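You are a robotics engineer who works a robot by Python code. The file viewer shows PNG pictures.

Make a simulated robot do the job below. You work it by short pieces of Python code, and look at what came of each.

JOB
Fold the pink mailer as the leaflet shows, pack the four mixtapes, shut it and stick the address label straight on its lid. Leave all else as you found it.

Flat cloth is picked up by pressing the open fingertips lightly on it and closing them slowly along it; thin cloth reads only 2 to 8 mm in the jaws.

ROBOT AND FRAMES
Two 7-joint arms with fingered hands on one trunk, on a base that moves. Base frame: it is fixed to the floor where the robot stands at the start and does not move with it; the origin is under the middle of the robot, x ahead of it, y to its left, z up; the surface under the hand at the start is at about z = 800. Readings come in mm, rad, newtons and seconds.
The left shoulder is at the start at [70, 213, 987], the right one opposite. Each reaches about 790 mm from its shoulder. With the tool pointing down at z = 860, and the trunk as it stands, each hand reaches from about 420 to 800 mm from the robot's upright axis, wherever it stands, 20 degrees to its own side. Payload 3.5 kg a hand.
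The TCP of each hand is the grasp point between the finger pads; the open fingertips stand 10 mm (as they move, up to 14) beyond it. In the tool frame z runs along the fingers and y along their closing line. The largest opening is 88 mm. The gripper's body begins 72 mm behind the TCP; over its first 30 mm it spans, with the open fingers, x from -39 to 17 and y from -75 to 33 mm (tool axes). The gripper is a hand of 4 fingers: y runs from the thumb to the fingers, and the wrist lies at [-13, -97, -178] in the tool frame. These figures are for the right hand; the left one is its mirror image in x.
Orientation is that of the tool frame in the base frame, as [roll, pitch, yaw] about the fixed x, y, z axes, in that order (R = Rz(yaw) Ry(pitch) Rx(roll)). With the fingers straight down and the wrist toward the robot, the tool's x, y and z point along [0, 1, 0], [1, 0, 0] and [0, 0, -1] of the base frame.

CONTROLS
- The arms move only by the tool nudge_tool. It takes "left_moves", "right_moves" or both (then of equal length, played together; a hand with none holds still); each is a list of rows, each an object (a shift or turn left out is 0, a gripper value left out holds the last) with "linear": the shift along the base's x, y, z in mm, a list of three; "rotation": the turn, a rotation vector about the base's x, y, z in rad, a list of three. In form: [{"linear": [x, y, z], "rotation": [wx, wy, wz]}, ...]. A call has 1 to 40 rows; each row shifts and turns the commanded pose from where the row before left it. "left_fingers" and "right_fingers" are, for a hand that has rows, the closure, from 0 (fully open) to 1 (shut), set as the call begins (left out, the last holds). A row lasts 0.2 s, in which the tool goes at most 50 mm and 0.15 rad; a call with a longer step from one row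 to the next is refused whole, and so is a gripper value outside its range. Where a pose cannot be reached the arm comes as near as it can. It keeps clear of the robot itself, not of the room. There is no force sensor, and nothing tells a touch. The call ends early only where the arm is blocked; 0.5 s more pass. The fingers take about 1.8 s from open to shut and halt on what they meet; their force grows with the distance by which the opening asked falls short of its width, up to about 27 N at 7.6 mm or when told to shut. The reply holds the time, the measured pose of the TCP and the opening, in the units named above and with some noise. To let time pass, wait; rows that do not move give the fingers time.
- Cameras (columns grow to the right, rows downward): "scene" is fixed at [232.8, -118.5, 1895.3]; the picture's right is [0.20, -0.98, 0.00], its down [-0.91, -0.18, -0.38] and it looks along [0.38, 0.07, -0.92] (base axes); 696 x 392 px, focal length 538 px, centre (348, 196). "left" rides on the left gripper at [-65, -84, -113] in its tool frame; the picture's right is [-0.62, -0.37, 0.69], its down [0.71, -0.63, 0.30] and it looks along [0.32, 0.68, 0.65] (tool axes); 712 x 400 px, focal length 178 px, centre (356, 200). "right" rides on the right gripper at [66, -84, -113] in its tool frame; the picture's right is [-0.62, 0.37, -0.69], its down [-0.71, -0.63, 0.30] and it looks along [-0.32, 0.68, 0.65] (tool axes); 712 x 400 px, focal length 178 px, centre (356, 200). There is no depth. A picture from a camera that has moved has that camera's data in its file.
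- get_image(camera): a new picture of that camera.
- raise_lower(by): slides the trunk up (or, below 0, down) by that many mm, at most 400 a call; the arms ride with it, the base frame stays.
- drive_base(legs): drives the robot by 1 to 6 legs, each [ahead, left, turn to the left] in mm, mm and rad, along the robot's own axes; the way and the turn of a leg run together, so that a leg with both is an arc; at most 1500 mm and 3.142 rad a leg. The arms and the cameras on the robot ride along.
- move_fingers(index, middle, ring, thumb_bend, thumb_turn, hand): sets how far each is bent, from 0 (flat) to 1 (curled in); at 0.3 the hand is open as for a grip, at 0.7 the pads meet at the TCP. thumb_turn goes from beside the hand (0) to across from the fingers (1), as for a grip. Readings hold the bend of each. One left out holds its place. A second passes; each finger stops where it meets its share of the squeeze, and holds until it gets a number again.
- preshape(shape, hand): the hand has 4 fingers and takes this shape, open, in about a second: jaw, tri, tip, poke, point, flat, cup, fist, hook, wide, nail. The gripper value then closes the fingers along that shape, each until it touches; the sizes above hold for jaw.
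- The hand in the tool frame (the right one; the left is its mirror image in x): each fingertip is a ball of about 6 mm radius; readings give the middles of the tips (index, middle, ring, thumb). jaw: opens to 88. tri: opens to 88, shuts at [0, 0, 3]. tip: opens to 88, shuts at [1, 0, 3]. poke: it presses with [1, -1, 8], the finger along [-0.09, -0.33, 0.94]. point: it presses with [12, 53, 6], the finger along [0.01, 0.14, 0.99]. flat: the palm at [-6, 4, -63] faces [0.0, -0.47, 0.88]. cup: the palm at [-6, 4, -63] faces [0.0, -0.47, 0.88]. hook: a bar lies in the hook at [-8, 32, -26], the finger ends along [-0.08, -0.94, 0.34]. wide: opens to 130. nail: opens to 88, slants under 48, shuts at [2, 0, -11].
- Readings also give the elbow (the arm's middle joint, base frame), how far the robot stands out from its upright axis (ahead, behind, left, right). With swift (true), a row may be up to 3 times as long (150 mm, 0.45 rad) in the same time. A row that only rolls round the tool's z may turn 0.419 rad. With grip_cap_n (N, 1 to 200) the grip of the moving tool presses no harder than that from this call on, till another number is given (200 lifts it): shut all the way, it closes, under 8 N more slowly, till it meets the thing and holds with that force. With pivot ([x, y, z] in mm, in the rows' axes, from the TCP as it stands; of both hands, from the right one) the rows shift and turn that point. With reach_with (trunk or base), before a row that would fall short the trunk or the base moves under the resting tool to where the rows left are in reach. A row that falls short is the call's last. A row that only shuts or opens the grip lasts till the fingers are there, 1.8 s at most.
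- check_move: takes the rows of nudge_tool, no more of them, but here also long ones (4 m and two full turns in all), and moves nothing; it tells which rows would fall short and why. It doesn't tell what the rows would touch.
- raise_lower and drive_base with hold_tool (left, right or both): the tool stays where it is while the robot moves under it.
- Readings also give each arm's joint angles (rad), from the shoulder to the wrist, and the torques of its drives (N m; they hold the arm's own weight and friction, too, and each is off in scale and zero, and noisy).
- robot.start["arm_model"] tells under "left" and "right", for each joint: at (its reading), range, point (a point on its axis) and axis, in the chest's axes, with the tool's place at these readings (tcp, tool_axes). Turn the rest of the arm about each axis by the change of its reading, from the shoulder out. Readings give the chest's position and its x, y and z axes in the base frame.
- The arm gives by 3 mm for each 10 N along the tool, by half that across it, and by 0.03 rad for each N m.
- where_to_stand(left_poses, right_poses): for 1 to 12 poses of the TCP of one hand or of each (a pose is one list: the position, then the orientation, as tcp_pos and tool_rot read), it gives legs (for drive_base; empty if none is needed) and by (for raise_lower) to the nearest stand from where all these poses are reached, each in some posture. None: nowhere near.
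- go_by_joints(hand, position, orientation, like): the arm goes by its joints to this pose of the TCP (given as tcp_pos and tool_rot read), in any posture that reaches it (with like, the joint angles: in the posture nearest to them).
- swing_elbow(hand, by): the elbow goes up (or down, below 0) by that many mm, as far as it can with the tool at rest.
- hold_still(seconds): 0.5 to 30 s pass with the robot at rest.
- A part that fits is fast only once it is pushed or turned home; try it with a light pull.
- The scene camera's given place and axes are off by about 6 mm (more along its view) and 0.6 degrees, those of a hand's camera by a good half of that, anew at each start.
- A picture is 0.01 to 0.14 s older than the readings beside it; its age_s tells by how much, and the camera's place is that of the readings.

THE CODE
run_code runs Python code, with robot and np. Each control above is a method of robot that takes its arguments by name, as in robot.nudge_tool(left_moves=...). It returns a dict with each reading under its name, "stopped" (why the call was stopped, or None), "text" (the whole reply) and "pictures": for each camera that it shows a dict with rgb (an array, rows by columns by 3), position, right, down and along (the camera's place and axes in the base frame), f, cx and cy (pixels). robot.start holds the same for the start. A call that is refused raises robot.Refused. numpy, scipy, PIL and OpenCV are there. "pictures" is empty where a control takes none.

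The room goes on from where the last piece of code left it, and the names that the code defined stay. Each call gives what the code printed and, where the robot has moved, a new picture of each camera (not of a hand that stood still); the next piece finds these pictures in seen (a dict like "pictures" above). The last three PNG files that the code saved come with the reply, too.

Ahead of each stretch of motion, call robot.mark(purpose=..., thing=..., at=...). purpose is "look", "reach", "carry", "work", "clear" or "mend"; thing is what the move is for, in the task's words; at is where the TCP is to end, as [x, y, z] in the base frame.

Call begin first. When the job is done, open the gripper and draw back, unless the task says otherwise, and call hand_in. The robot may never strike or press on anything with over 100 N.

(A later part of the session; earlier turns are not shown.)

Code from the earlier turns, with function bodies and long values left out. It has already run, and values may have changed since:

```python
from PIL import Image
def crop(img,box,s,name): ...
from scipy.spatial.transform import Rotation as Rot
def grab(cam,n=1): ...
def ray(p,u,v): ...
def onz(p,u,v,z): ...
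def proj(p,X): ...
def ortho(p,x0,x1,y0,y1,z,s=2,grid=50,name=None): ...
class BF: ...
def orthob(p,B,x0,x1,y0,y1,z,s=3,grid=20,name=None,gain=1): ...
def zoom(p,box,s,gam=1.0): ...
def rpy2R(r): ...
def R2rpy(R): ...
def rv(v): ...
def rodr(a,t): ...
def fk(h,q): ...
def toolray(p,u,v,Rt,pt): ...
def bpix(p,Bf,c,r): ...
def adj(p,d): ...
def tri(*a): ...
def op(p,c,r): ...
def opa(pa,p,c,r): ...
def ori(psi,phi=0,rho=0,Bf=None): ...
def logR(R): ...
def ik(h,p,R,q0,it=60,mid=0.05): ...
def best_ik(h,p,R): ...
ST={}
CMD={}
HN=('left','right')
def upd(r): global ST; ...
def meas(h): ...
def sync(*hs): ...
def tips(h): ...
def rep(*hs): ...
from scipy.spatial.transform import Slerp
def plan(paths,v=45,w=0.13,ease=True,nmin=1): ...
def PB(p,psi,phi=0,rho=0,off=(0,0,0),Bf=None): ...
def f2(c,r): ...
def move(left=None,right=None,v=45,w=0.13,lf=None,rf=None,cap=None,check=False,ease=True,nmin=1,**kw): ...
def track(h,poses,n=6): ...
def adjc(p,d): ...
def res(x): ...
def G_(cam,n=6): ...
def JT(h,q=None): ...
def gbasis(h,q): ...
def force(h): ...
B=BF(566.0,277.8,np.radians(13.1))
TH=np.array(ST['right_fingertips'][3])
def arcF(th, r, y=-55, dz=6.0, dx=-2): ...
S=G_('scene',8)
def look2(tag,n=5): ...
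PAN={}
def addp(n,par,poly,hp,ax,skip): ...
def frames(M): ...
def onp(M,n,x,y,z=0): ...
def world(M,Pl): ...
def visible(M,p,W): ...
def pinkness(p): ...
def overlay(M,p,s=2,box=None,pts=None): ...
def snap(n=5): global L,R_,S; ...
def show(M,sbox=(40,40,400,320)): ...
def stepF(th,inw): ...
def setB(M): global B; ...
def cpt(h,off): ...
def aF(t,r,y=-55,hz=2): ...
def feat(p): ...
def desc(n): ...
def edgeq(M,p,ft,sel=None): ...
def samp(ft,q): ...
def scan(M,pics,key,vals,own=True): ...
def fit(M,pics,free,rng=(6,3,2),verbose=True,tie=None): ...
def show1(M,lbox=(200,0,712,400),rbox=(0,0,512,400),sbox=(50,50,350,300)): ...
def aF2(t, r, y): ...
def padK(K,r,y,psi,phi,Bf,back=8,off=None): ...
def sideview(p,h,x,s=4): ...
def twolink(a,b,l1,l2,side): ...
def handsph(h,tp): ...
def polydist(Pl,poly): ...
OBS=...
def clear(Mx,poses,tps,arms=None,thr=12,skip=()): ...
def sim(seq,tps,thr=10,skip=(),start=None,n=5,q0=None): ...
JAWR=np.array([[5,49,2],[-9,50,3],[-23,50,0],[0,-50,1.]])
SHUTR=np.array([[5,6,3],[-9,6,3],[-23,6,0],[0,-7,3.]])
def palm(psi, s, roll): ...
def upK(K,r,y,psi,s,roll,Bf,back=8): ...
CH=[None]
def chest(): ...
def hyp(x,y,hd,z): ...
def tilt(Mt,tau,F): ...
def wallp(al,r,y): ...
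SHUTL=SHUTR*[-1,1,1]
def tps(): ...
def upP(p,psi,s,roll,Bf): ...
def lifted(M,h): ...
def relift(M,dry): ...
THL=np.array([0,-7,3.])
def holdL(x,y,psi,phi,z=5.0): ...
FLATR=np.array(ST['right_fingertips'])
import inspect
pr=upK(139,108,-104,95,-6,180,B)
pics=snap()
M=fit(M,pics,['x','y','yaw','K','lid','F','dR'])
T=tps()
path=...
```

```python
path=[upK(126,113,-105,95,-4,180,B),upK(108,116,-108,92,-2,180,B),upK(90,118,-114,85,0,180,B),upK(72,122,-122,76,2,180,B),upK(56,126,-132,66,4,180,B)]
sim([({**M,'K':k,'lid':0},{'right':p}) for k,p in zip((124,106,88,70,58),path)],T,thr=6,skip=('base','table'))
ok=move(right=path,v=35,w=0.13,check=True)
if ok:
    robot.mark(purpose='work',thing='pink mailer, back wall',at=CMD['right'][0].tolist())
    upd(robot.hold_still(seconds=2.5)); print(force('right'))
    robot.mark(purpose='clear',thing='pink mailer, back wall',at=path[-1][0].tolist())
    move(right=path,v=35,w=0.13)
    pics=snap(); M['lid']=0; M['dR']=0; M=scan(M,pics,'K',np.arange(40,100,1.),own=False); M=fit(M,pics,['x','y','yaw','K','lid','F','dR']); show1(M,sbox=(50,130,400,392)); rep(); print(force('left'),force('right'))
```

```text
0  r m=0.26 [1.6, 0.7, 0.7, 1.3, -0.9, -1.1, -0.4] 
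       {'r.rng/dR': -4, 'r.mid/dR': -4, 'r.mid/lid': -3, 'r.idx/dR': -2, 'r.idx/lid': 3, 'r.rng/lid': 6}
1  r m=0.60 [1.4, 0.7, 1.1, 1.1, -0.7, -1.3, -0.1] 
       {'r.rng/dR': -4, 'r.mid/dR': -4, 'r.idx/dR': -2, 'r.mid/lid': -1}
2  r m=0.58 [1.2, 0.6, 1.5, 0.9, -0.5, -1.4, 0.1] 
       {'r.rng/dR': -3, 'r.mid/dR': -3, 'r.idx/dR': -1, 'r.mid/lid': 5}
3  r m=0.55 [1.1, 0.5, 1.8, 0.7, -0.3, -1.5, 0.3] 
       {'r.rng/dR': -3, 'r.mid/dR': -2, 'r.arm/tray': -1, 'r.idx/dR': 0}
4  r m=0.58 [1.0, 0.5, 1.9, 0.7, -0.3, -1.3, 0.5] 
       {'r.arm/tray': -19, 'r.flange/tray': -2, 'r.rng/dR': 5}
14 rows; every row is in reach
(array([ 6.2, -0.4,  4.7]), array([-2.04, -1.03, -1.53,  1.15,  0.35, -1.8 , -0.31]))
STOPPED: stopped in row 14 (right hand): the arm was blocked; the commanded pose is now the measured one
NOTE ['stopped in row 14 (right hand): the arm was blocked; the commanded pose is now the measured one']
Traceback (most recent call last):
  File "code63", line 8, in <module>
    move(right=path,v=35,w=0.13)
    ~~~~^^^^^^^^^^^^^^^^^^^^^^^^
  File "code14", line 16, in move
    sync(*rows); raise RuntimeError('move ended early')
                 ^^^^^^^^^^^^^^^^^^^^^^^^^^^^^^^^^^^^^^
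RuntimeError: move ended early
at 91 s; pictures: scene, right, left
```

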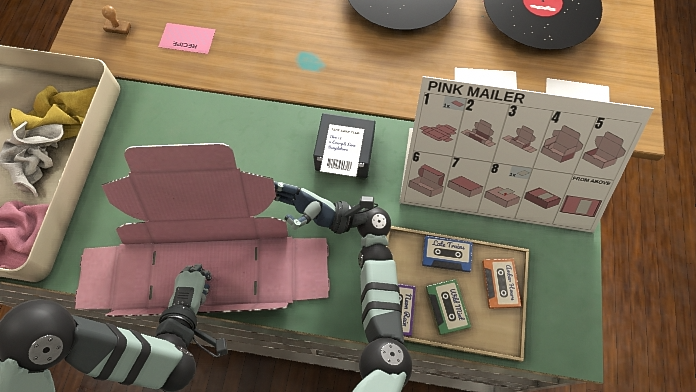

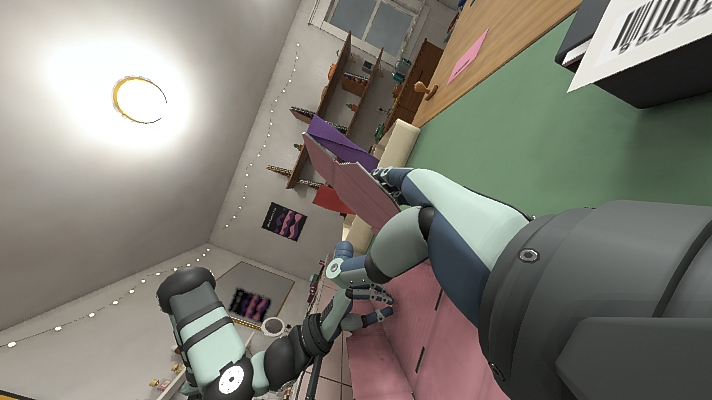

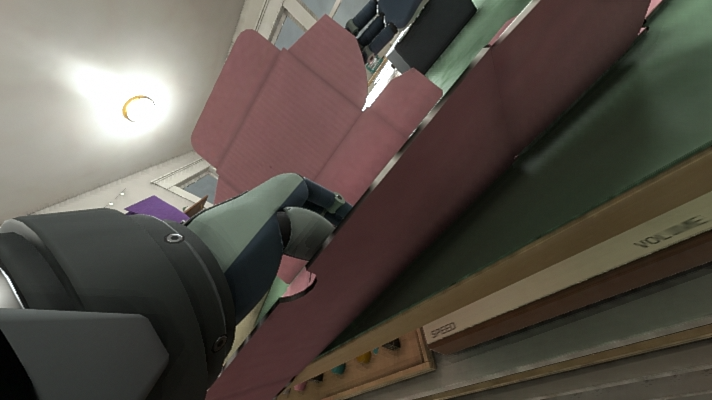

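```python
Sold=S
pics=snap(); M['lid']=0; M['dR']=0; M=scan(M,pics,'K',np.arange(40,100,1.),own=False); M=fit(M,pics,['x','y','yaw','K','lid','F','dR']); show1(M,sbox=(50,130,400,392)); rep(); print(force('left'),force('right'))
a=np.array(zoom(Sold,(360,210,550,370),4)); b=np.array(zoom(S,(360,210,550,370),4))
Image.fromarray(np.hstack([a,b])).save('t.png')
print(OBS); print({k:ST[k] for k in ST if 'elbow' in k or 'chest' in k or 'base' in k})
```

```text
fit {'x': '457.0±0.1', 'y': '225.2±0.1', 'yaw': '13.7±0.0', 'K': '65.7±0.3', 'lid': '2.9±0.4', 'F': '68.3±0.1', 'dR': '0.7±0.5'} n [307, 278, 116] med 0.40
left tcp [-26.7  -7.4  17.6] err [2.  1.9 8.2] rot [-0.004 -0.013  0.007] gap 4.4 bend [0.68, 0.69, 0.69, 0.67, 1.0]
   tips [[-18.3, -13.7, 17.1], [-17.1, 1.1, 17.3], [-17.2, 14.3, 21.1], [-35.7, -7.0, 10.4]] 
   tool [[-5.3, 8.1, 4.0], [9.5, 7.8, 3.6], [22.6, 7.8, -0.6], [-0.6, -11.1, 3.1]] 
   q [2.129, -0.188, 0.806, 2.124, 1.218, 0.773, 0.763] tq [6.73, 3.08, 0.98, -0.29, -0.06, -0.7, -0.05]
right tcp [  66.5 -169.1  148.8] err [0. 0. 0.] rot [0. 0. 0.] gap 79.8 bend [0.09, 0.12, 0.12, 0.38, 1.0]
   tips [[133.1, -139.8, 140.2], [125.1, -127.4, 127.2], [119.2, -129.4, 111.4], [53.7, -189.6, 147.3]] 
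   tool [[7.8, 72.0, -10.7], [-10.5, 74.2, -3.7], [-25.8, 70.6, -10.0], [0.5, -21.7, -10.9]] 
   q [1.094, 0.515, 1.812, 0.712, -0.522, -1.393, 0.574] tq [15.83, 1.81, 3.84, 1.32, -0.91, 0.13, -0.06]
(array([-2.2, -1.1, 11.8]), array([-5.17,  0.46, -0.89,  1.31, -0.77, -1.39, -0.11])) (array([ 0.7, -0.3, -1.8]), array([ 0.74, -0.58,  0.5 , -0.09, -0.34, -0.07, -0.18]))
{'disp': ([733, -62, 800], [845, 58, 873]), 'basket': ([395, 540, 800], [870, 1000, 890]), 'tray': ([405, -440, 800], [642, -136, 822]), 'leaf': ([690, -560, 800], [900, -140, 1090]), 'table': ([372, -590, 700], [1300, 1000, 799.5]), 'cloth': ([430, 715, 800], [830, 900, 1250]), 'label': ([699, -47, 870], [820, 37, 874])}
{'left_elbow': [262.5, 295.1, 1185.4], 'right_elbow': [334.6, -168.9, 932.0], 'chest position': [-31.6, 103.1, 1049.1], 'chest axes': [[0.9834, 0.1817, 0.0004], [-0.1817, 0.9834, -0.0002], [-0.0004, 0.0001, 1.0]]}
at 91 s; pictures: s.png, h.png, t.png
```

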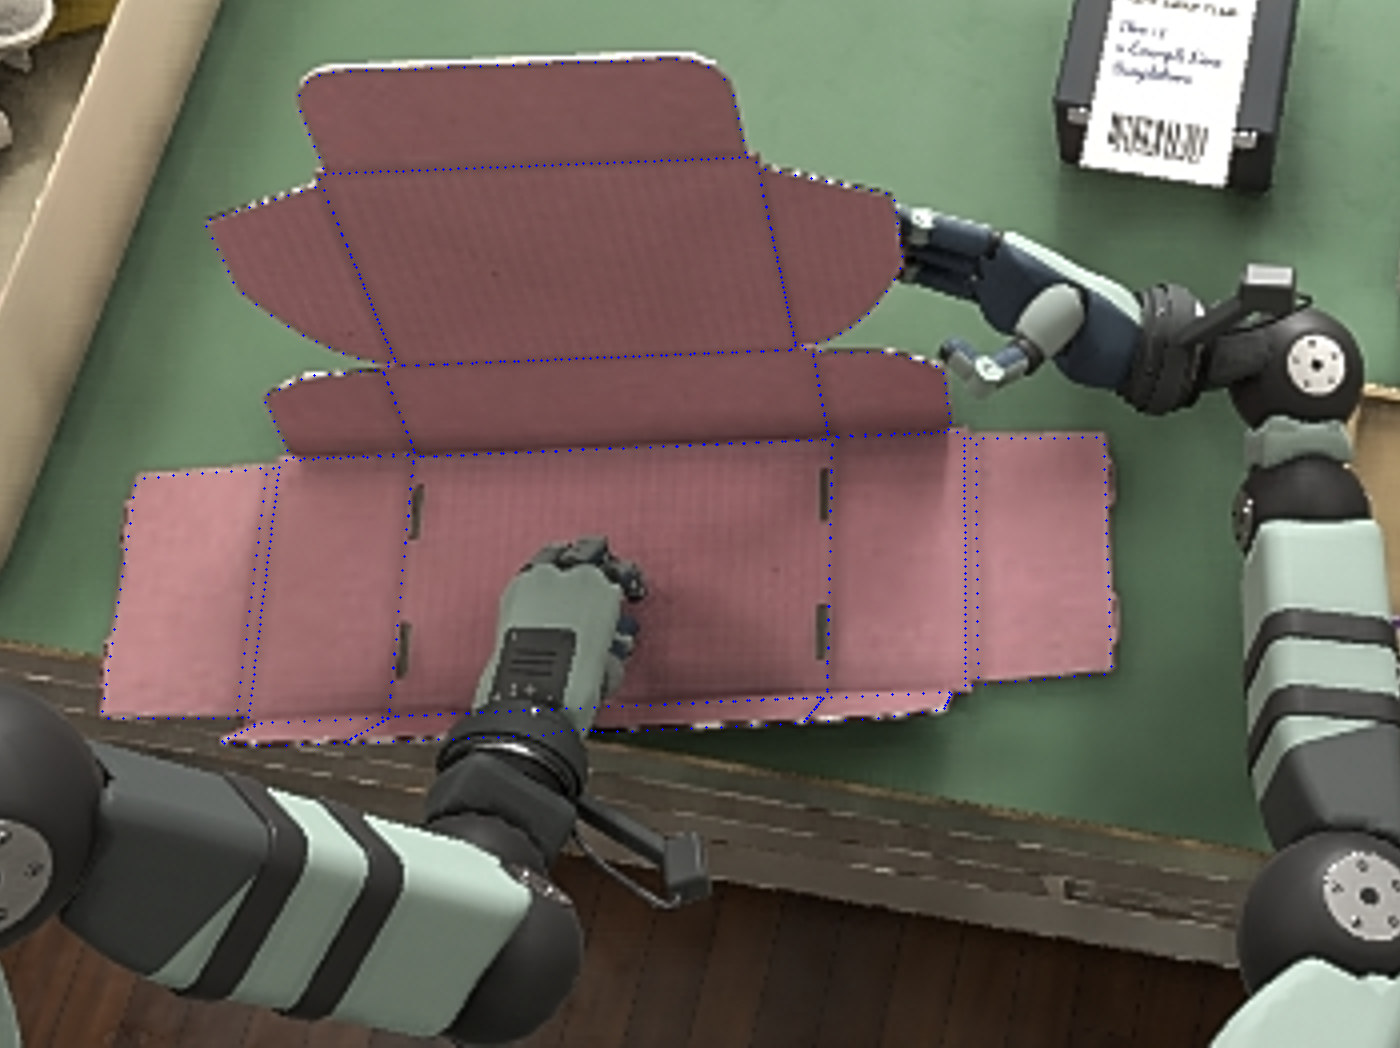

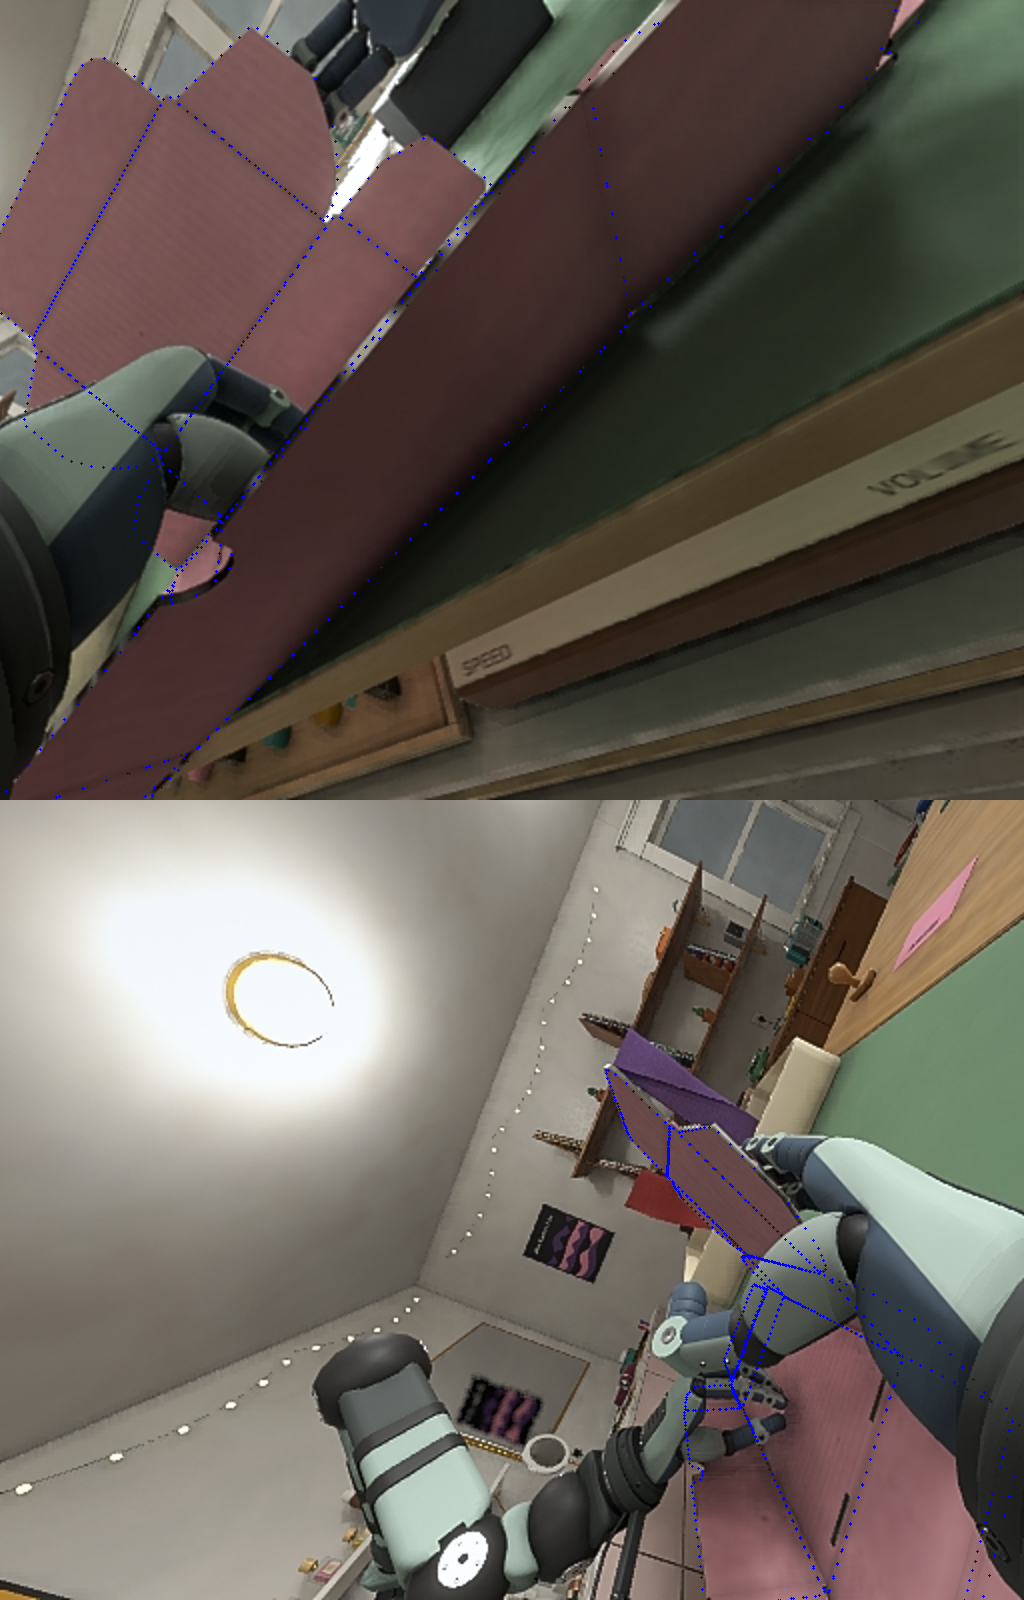

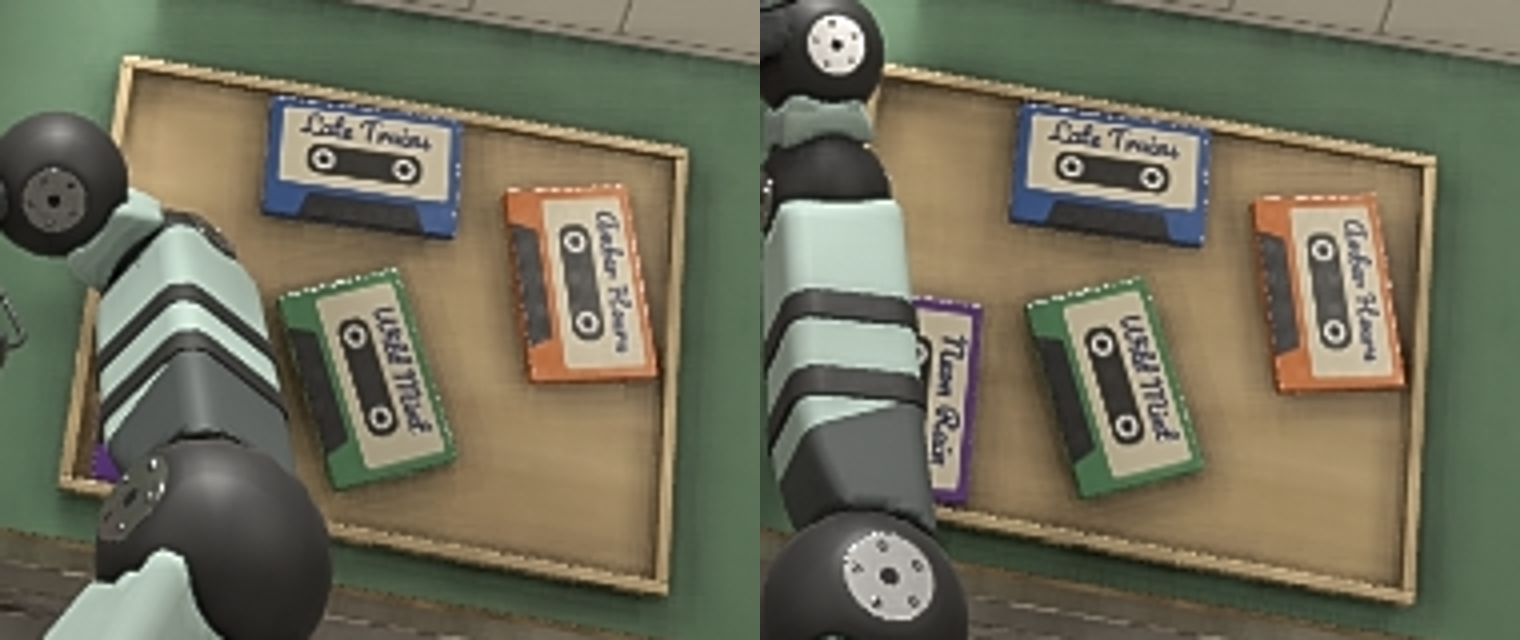

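```python
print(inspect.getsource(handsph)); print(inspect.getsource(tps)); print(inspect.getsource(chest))
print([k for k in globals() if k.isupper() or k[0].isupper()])
print(JAWR,SHUTR,SHUTL,FLATR,TH,THL)
for u,v in [(360+(1437-760)/4,210+157/4),(360+(1412-760)/4,210+603/4)]: print(onz(S,u,v,820).round(1))
for u,v in [(360+688/4,210+150/4),(360+667/4,210+594/4)]: print(onz(Sold,u,v,820).round(1))
```

```text
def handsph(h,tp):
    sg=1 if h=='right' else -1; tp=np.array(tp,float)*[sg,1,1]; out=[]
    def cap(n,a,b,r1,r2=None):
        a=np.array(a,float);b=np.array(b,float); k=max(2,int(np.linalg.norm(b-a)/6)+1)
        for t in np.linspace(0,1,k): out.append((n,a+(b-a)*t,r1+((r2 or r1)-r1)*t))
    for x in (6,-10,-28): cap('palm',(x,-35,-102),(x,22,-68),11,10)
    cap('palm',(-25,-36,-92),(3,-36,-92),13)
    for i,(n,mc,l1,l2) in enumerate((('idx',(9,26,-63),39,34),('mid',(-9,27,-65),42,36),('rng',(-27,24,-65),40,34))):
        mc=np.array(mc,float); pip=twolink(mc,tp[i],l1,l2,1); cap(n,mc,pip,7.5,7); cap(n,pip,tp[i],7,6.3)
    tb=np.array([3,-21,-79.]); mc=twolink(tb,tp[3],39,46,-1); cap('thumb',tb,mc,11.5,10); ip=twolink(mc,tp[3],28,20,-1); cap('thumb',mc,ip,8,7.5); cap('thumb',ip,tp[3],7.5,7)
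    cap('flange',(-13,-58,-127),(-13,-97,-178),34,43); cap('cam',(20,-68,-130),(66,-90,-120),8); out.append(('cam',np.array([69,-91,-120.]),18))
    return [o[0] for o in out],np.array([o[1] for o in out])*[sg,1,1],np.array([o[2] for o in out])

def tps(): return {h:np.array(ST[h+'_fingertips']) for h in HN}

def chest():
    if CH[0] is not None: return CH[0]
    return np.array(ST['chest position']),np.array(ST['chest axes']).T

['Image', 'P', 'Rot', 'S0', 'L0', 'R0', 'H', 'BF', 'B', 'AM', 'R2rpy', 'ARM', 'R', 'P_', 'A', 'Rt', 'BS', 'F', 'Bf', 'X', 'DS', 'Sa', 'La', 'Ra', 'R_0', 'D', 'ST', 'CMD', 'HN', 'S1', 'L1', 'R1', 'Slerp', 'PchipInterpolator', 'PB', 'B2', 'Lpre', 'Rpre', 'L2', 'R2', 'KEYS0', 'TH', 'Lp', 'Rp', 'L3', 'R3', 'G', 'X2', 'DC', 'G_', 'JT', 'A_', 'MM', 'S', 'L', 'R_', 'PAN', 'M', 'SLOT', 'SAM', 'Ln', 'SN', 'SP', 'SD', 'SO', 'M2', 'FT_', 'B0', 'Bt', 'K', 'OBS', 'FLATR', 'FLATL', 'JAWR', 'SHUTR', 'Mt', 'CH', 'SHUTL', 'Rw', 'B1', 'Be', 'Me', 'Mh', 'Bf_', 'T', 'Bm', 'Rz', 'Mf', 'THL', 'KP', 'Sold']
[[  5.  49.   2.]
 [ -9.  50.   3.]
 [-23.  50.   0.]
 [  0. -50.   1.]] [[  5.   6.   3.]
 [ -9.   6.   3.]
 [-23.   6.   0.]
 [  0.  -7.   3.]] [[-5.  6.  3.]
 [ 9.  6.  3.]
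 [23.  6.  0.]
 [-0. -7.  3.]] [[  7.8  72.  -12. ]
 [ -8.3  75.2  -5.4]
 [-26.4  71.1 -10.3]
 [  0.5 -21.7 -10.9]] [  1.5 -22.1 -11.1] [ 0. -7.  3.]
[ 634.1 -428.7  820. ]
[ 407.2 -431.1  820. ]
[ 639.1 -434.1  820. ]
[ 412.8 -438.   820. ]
at 91 s; pictures: none, as the robot has not moved
```

```python
OBS['tray']=([398,-436,800],[638,-128,823])
JAWL=JAWR*[-1,1,1]
FING=('idx','mid','rng','thumb')
def dry(left=None,right=None,v=45,w=0.13,T=None,Mx=None,thr=6,allow=(),ease=True,nmin=1,start=None,q0=None,quiet=False):
    """follows the planned rows with my IK; returns (ok, q, poses); lists least clearances"""
    paths={h:p for h,p in (('left',left),('right',right)) if p is not None}
    old=dict(CMD)
    if start: CMD.update(start)
    try: rows,end=plan(paths,v,w,ease,nmin); cur=dict(CMD)
    finally: CMD.update(old)
    T={**tps(),**(T or {})}; Mx=Mx or M; c,C=chest(); q={h:np.array(ST[h+'_joint angles']) for h in HN}
    if q0: q.update(q0)
    n=len(next(iter(rows.values()))); worst={}; mm={h:(9,0) for h in rows}; arms={h:fk(h,q[h])[2]@C.T+c for h in HN}
    for i in range(n):
        for h in rows:
            r=rows[h][i]; cur[h]=(cur[h][0]+r['linear'],rv(r['rotation'])@cur[h][1])
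            q[h],e,er,m,P_=ik(h,C.T@(cur[h][0]-c),C.T@cur[h][1],q[h],it=14,mid=0.03); m=m if e<2 and er<.02 else -max(e,er*100)
            if m<mm[h][0]: mm[h]=(round(float(m),2),i+1)
            arms[h]=P_@C.T+c
        Mi=Mx((i+1)/n) if callable(Mx) else Mx
        for k,d in clear(Mi,cur,T,arms,thr+6).items():
            if k[0] not in [h[0] for h in rows] and '/r.' not in k: continue
            if k not in worst or d<worst[k][0]: worst[k]=(d,i+1)
    bad={}; soft={}
    for k,(d,i) in sorted(worst.items(),key=lambda a:a[1]):
        part,ob=k[2:].split('/')
        if ob=='table' and part in FING: continue
        if ob in OBS or ob.startswith('r.'):
            if d<thr and not any(a in k for a in allow): bad[k]=(d,i)
            else: soft[k]=(d,i)
        elif d<thr-2: soft[k]=(d,i)
    if not quiet: print(n,'rows; margins',mm,'end q',{h[0]:q[h].round(1).tolist() for h in rows},'\n  BAD',bad,'\n  near',soft)
    return not bad,q,cur
def go(purpose,thing,left=None,right=None,v=45,w=0.13,T=None,Mx=None,thr=6,allow=(),ease=True,nmin=1,lead=None,**kw):
    ok,_,_=dry(left,right,v,w,T,Mx,thr,allow,ease,nmin)
    if not ok: raise RuntimeError('refused by my clearance check; nothing moved')
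    if not move(left=left,right=right,v=v,w=w,ease=ease,nmin=nmin,check=True): raise RuntimeError('out of reach; nothing moved')
    last=(left if lead=='left' or right is None else right)[-1][0]
    robot.mark(purpose=purpose,thing=thing,at=[round(float(a),1) for a in last])
    return move(left=left,right=right,v=v,w=w,ease=ease,nmin=nmin,**kw)
setB(M)
IDXR=np.array([5,49,2.]); IDXL=IDXR*[-1,1,1]
def holdW(x,y,psi,z=3.5,phi=0): return PB((x,y,z),psi,phi,off=(0,0,2))
p,R=CMD['right']; print(B.l(p))
Lp=[PB((-22,-5,35),-20,14),PB((-8,8,40),-55,5),holdW(-3,15,-85,25),holdW(-3,15,-85,4.5)]
Rp=[(p+B.R@[0,-45,25],R),PB((105,-240,150),80,45,rho=25),PB((125,-185,85),88,25,off=IDXR),PB((112,-166,36),90,20,off=IDXR)]
dry(Lp,Rp,T={'left':JAWL,'right':JAWR}); move(left=Lp,right=Rp,check=True)
print(np.round(B.R.T@R,2),np.round(B.R.T@ori(80,45,25,B),2),np.degrees(np.linalg.norm(logR(R@ori(90,20,0,B).T))))
```

```text
[  73.54497749 -167.71914171  148.8       ]
23 rows; margins {'left': (0.31, 1), 'right': (-49.14, 17)} end q {'l': [2.0, 0.5, 0.9, 1.6, 0.4, -0.4, -1.6], 'r': [1.5, 0.3, 1.0, 0.3, -0.0, -1.5, -1.8]} 
  BAD {'r.flange/leaf': (-43, 10), 'r.arm/tray': (-5, 1)} 
  near {'l.thumb/F': (-8, 1), 'l.thumb/base': (-6, 1), 'r.mid/dR': (-5, 1), 'l.mid/base': (-5, 23), 'l.idx/base': (-4, 23), 'r.rng/dR': (-3, 1), 'l.rng/base': (-2, 23), 'r.idx/dR': (1, 1), 'r.flange/tray': (12, 1)}
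23 rows; right hand would fall short: row 6, 7, 8, 9, 10, 11, 12, 13, 14, 15, 16, 17, 18, 19, 20, 21 (row 6: the arm is stretched; short by 4.0 mm and 0.105 rad; no clear posture reaches the last pose from here; it does with the base 100.0 mm ahead and 0.0 to the left; it does with the tool turned by [0.122, -0.471, -0.175] rad about the base axes; with reach_with the robot looks for a place from which the rows are in reach)
left fingertips at the last pose, as now bent (base frame): [[450.0, 231.0, 807.0], [464.0, 236.0, 808.0], [477.0, 240.0, 811.0], [448.0, 251.0, 808.0]]
right fingertips at the last pose, as now bent (base frame): [[601.0, 106.0, 855.0], [617.0, 116.0, 849.0], [634.0, 113.0, 853.0], [629.0, 22.0, 823.0]]
[[ 0.37  0.81 -0.45]
 [-0.31  0.57  0.76]
 [ 0.87 -0.14  0.47]] [[-0.94  0.12 -0.3 ]
 [-0.14  0.7   0.7 ]
 [ 0.3   0.71 -0.64]] 122.26565942206787
at 91 s; pictures: scene
```

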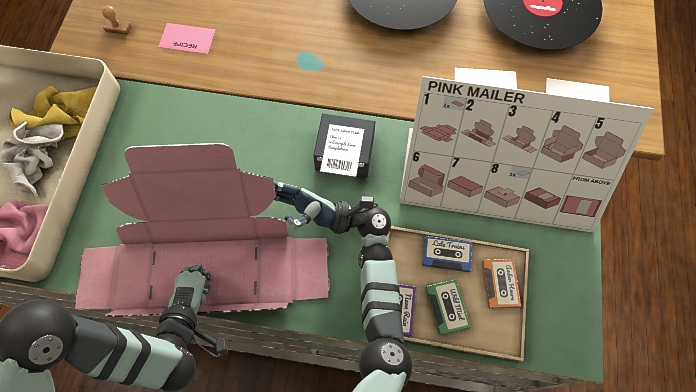

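```python
def keyposes(sg,Bf):
    I=IDXR*[sg,1,1]; TH_=TH*[sg,1,1]
    P=lambda x,y,z,psi,phi,off:PB((x,sg*y,z),sg*psi,phi,off=off,Bf=Bf)
    return {'Ks70':P(112,-166,36,70,15,I),'Ks85':P(112,-166,36,85,15,I),'Ke':P(45,-75,25,50,0,I),'Fs':P(-112,-166,36,75,15,I),'Fe':P(-45,-75,25,105,0,I),'nail':P(0,-262,5,90,6,TH_),'top':P(0,-115,135,90,15,TH_),'pinch':P(0,-107,40,90,0,(0,0,0)),'hold':P(0,-15,5,85,0,(0,0,0))}
def evalstand(x,y,hd,z,Bf):
    hyp(x,y,hd,z); c,C=chest(); CH[0]=None; s=''
    for h,sg in (('right',1),('left',-1)):
        s+='\n   '+h[0]+': '
        for k,(p,R) in keyposes(sg,Bf).items():
            o=best_ik(h,C.T@(p-c),C.T@R); s+='%s %s  '%(k,'%.2f(e%.1f)'%(o[3],o[0][3]) if o else '--')
    print((x,y,hd,z),s)
evalstand(-32,103,10.5,1049,B)
evalstand(30,115,10.5,1049,B)
evalstand(30,115,13.7,1000,B)
evalstand(-32,103,10.5,990,B)
evalstand(60,125,13.7,1049,B)
```

```text
(-32, 103, 10.5, 1049) 
   r: Ks70 0.96(e1.1)  Ks85 0.49(e0.5)  Ke 0.75(e1.8)  Fs 0.43(e2.1)  Fe 0.74(e1.6)  nail 0.93(e1.4)  top 0.82(e1.5)  pinch 0.79(e1.5)  hold 0.63(e1.5)  
   l: Ks70 1.04(e1.2)  Ks85 0.75(e0.8)  Ke 0.64(e1.9)  Fs 0.38(e2.1)  Fe 0.76(e1.7)  nail 0.82(e1.5)  top 0.79(e1.7)  pinch 0.81(e1.7)  hold 0.83(e1.6)  
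(30, 115, 10.5, 1049) 
   r: Ks70 0.95(e1.5)  Ks85 0.98(e1.2)  Ke 0.47(e2.0)  Fs 0.20(e2.3)  Fe 0.65(e1.9)  nail 0.77(e1.7)  top 0.67(e1.8)  pinch 0.66(e1.8)  hold 0.71(e1.8)  
   l: Ks70 0.87(e1.6)  Ks85 0.97(e1.3)  Ke 0.37(e2.1)  Fs 0.16(e2.4)  Fe 0.55(e2.0)  nail 0.68(e1.7)  top 0.57(e1.9)  pinch 0.57(e1.9)  hold 0.59(e1.9)  
(30, 115, 13.7, 1000) 
   r: Ks70 0.81(e1.6)  Ks85 0.91(e1.3)  Ke 0.42(e2.1)  Fs 0.12(e2.4)  Fe 0.60(e1.9)  nail 0.62(e1.8)  top 0.65(e1.9)  pinch 0.62(e1.9)  hold 0.64(e1.9)  
   l: Ks70 0.83(e1.5)  Ks85 0.92(e1.3)  Ke 0.41(e2.1)  Fs 0.15(e2.4)  Fe 0.60(e1.9)  nail 0.63(e1.8)  top 0.66(e1.9)  pinch 0.62(e1.9)  hold 0.62(e1.9)  
(-32, 103, 10.5, 990) 
   r: Ks70 0.98(e1.1)  Ks85 0.57(e0.6)  Ke 0.75(e1.8)  Fs 0.40(e2.1)  Fe 0.72(e1.6)  nail 0.79(e1.4)  top 0.74(e1.5)  pinch 0.76(e1.5)  hold 0.67(e1.5)  
   l: Ks70 0.90(e1.3)  Ks85 0.75(e0.9)  Ke 0.64(e1.9)  Fs 0.34(e2.2)  Fe 0.67(e1.7)  nail 0.68(e1.5)  top 0.73(e1.6)  pinch 0.73(e1.7)  hold 0.86(e1.7)  
(60, 125, 13.7, 1049) 
   r: Ks70 0.82(e1.7)  Ks85 0.92(e1.4)  Ke 0.29(e2.2)  Fs 0.06(e2.5)  Fe 0.47(e2.0)  nail 0.66(e1.9)  top 0.48(e2.0)  pinch 0.48(e2.0)  hold 0.52(e2.0)  
   l: Ks70 0.83(e1.7)  Ks85 0.93(e1.4)  Ke 0.29(e2.2)  Fs 0.08(e2.4)  Fe 0.47(e2.0)  nail 0.67(e1.8)  top 0.48(e2.0)  pinch 0.48(e2.0)  hold 0.51(e2.0)
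at 91 s; pictures: none, as the robot has not moved
```

```python
p,R=CMD['right']
Rend=ori(70,15,0,B); sl=Slerp([0,1],Rot.from_matrix([R,Rend]))
Rp=[(B.w((58,-205,170)),sl(0.05).as_matrix()),(B.w((50,-235,160)),sl(0.5).as_matrix()),PB((108,-200,105),70,15,off=IDXR),PB((114,-168,38),70,15,off=IDXR)]
Lp=[PB((-20,-5,38),-15,15),PB((-8,8,45),-50,5),holdW(-3,15,-85,28),holdW(-3,15,-85,4.5)]
dry(Lp,Rp,T={'left':JAWL}); dry(Lp,Rp,T={'left':JAWL,'right':JAWR}); move(left=Lp,right=Rp,check=True)
```

```text
21 rows; margins {'left': (0.33, 1), 'right': (0.28, 7)} end q {'l': [2.0, 0.5, 0.9, 1.7, 0.3, -0.4, -1.6], 'r': [1.8, 0.4, 0.3, 0.9, -0.8, -0.8, -1.0]} 
  BAD {'r.arm/tray': (-2, 1), 'r.flange/leaf': (0, 8)} 
  near {'r.rng/dR': (-7, 1), 'r.mid/dR': (-7, 1), 'l.thumb/F': (-6, 1), 'l.thumb/base': (-5, 1), 'r.idx/dR': (-5, 1), 'l.mid/base': (-5, 21), 'l.idx/base': (-4, 21), 'l.rng/base': (-2, 21)}
21 rows; margins {'left': (0.33, 1), 'right': (0.28, 7)} end q {'l': [2.0, 0.5, 0.9, 1.7, 0.3, -0.4, -1.6], 'r': [1.8, 0.4, 0.3, 0.9, -0.8, -0.8, -1.0]} 
  BAD {'r.arm/tray': (-2, 1), 'r.flange/leaf': (0, 8)} 
  near {'l.thumb/F': (-6, 1), 'l.thumb/base': (-5, 1), 'l.mid/base': (-5, 21), 'l.idx/base': (-4, 21), 'l.rng/base': (-2, 21), 'r.mid/dR': (1, 1), 'r.rng/dR': (3, 1)}
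21 rows; every row is in reach
at 91 s; pictures: scene
```

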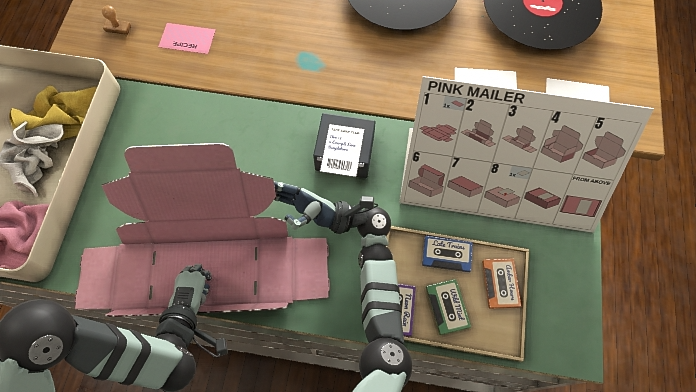

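```python
p,R=CMD['right']
Rp=[(p+B.R@[0,-18,16],R),(p+B.R@[-14,-48,30],sl(0.1).as_matrix())]
Lp=[PB((-20,-7,26),-10,20),PB((-12,-3,45),-22,10)]
go('clear','pink mailer, back wall',Lp,Rp,v=25,allow=('arm/tray',))
pics=snap(); M=scan(M,pics,'K',np.arange(40,100,1.),own=False); M=fit(M,pics,['x','y','yaw','K','lid','F']); setB(M)
Rp=[(B.w((25,-225,175)),sl(0.5).as_matrix()),PB((100,-200,110),70,15,off=IDXR),PB((114,-168,38),70,15,off=IDXR)]
Lp=[PB((-6,6,48),-55,4),holdW(-3,15,-85,28),holdW(-3,15,-85,4.5)]
dry(Lp,Rp,T={'left':JAWL,'right':JAWR}); move(left=Lp,right=Rp,check=True)
```

```text
4 rows; margins {'left': (0.29, 1), 'right': (0.45, 4)} end q {'l': [2.2, 0.3, 0.9, 2.1, 0.7, 0.5, -0.2], 'r': [1.2, 0.6, 1.8, 0.7, -0.5, -1.6, 0.5]} 
  BAD {} 
  near {'r.rng/dR': (-7, 2), 'r.mid/dR': (-7, 2), 'r.idx/dR': (-4, 2), 'r.arm/tray': (-3, 1)}
4 rows; every row is in reach
fit {'x': '453.4±0.1', 'y': '222.5±0.1', 'yaw': '11.3±0.0', 'K': '66.8±0.3', 'lid': '1.6±0.4', 'F': '71.0±0.1'} n [206, 293, 233] med 0.48
19 rows; margins {'left': (0.39, 1), 'right': (0.47, 1)} end q {'l': [2.0, 0.5, 0.8, 1.7, 0.3, -0.4, -1.6], 'r': [1.9, 0.4, 0.1, 1.1, -0.8, -0.6, -1.0]} 
  BAD {} 
  near {'l.mid/base': (-5, 19), 'l.thumb/base': (-4, 19), 'l.idx/base': (-4, 19), 'l.rng/base': (-2, 19)}
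19 rows; every row is in reach
at 93 s; pictures: scene, right, left
```

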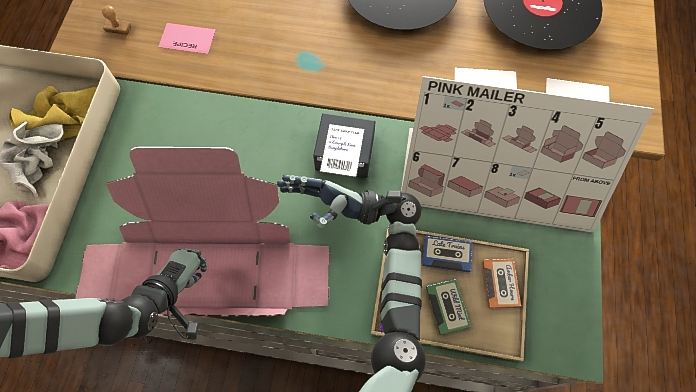

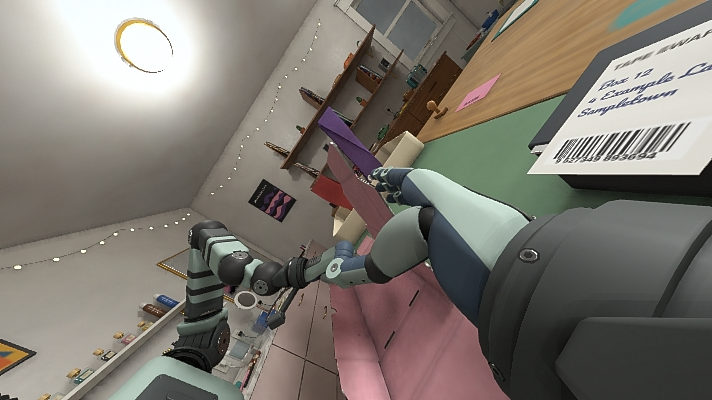

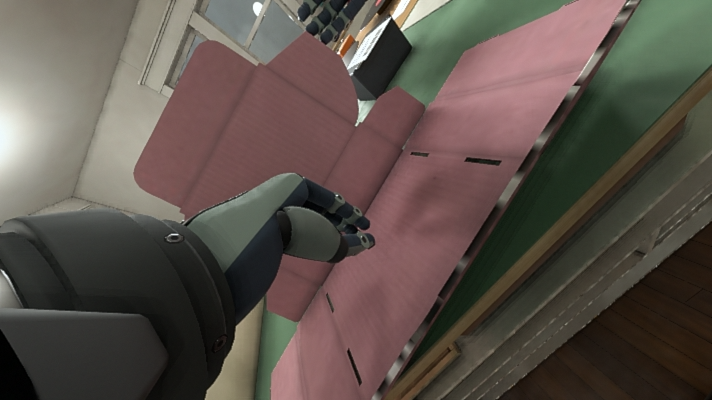

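```python
go('reach','pink mailer, back right ear',Lp,Rp,v=[45,45,25],T={'left':JAWL,'right':JAWR},lf=0,rf=0)
pics=snap(); M=fit(M,pics,['x','y','yaw','K','lid','F']); setB(M); rep(); print(force('left')); show1(M,sbox=(50,130,400,392))
```

```text
20 rows; margins {'left': (0.39, 1), 'right': (0.47, 1)} end q {'l': [2.0, 0.5, 0.8, 1.7, 0.3, -0.4, -1.6], 'r': [1.9, 0.4, 0.1, 1.1, -0.8, -0.6, -1.0]} 
  BAD {} 
  near {'l.mid/base': (-5, 20), 'l.thumb/base': (-4, 20), 'l.idx/base': (-4, 20), 'l.rng/base': (-2, 20)}
20 rows; every row is in reach
fit {'x': '452.6±0.1', 'y': '223.3±0.1', 'yaw': '10.5±0.0', 'K': '67.2±0.2', 'lid': '0.8±0.3', 'F': '70.5±0.1'} n [259, 191, 236] med 0.48
left tcp [-0.9 16.  11.2] err [1.7 2.  4.7] rot [-0.007 -0.004  0.01 ] gap 81.2 bend [0.32, 0.3, 0.3, 0.35, 0.98]
   tips [[-1.1, -29.7, 8.7], [14.9, -32.3, 8.6], [27.3, -30.6, 10.3], [-6.4, 65.3, 10.2]] 
   tool [[-5.3, 45.4, 2.8], [10.3, 49.8, 3.0], [22.8, 49.5, 1.3], [0.1, -49.6, 0.6]] 
   q [2.098, 0.38, 0.642, 1.684, 0.093, -0.452, -1.489] tq [10.81, -1.47, 2.46, -1.29, -0.52, 0.03, 0.0]
right tcp [ 108.4 -213.    26. ] err [ 2.2  1.  -1.2] rot [-0.001 -0.001 -0.002] gap 82.6 bend [0.3, 0.93, 0.95, 0.3, 0.97]
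   tips [[124.6, -166.9, 37.1], [112.3, -228.0, 64.3], [122.7, -237.5, 70.1], [92.4, -258.4, 11.8]] 
   tool [[-0.1, 50.1, 1.9], [-8.7, -2.5, -40.3], [-21.6, -6.4, -47.3], [0.1, -50.1, 1.3]] 
   q [1.88, 0.29, -0.176, 0.941, -1.187, -0.45, -0.735] tq [16.49, -1.69, 0.79, -4.48, -0.65, 0.44, 0.0]
(array([-0.2,  2.1,  6.6]), array([-2.99, -0.6 , -1.27,  1.05,  0.3 ,  0.03, -0.04]))
at 98 s; pictures: scene, right, left, s.png, h.png
```

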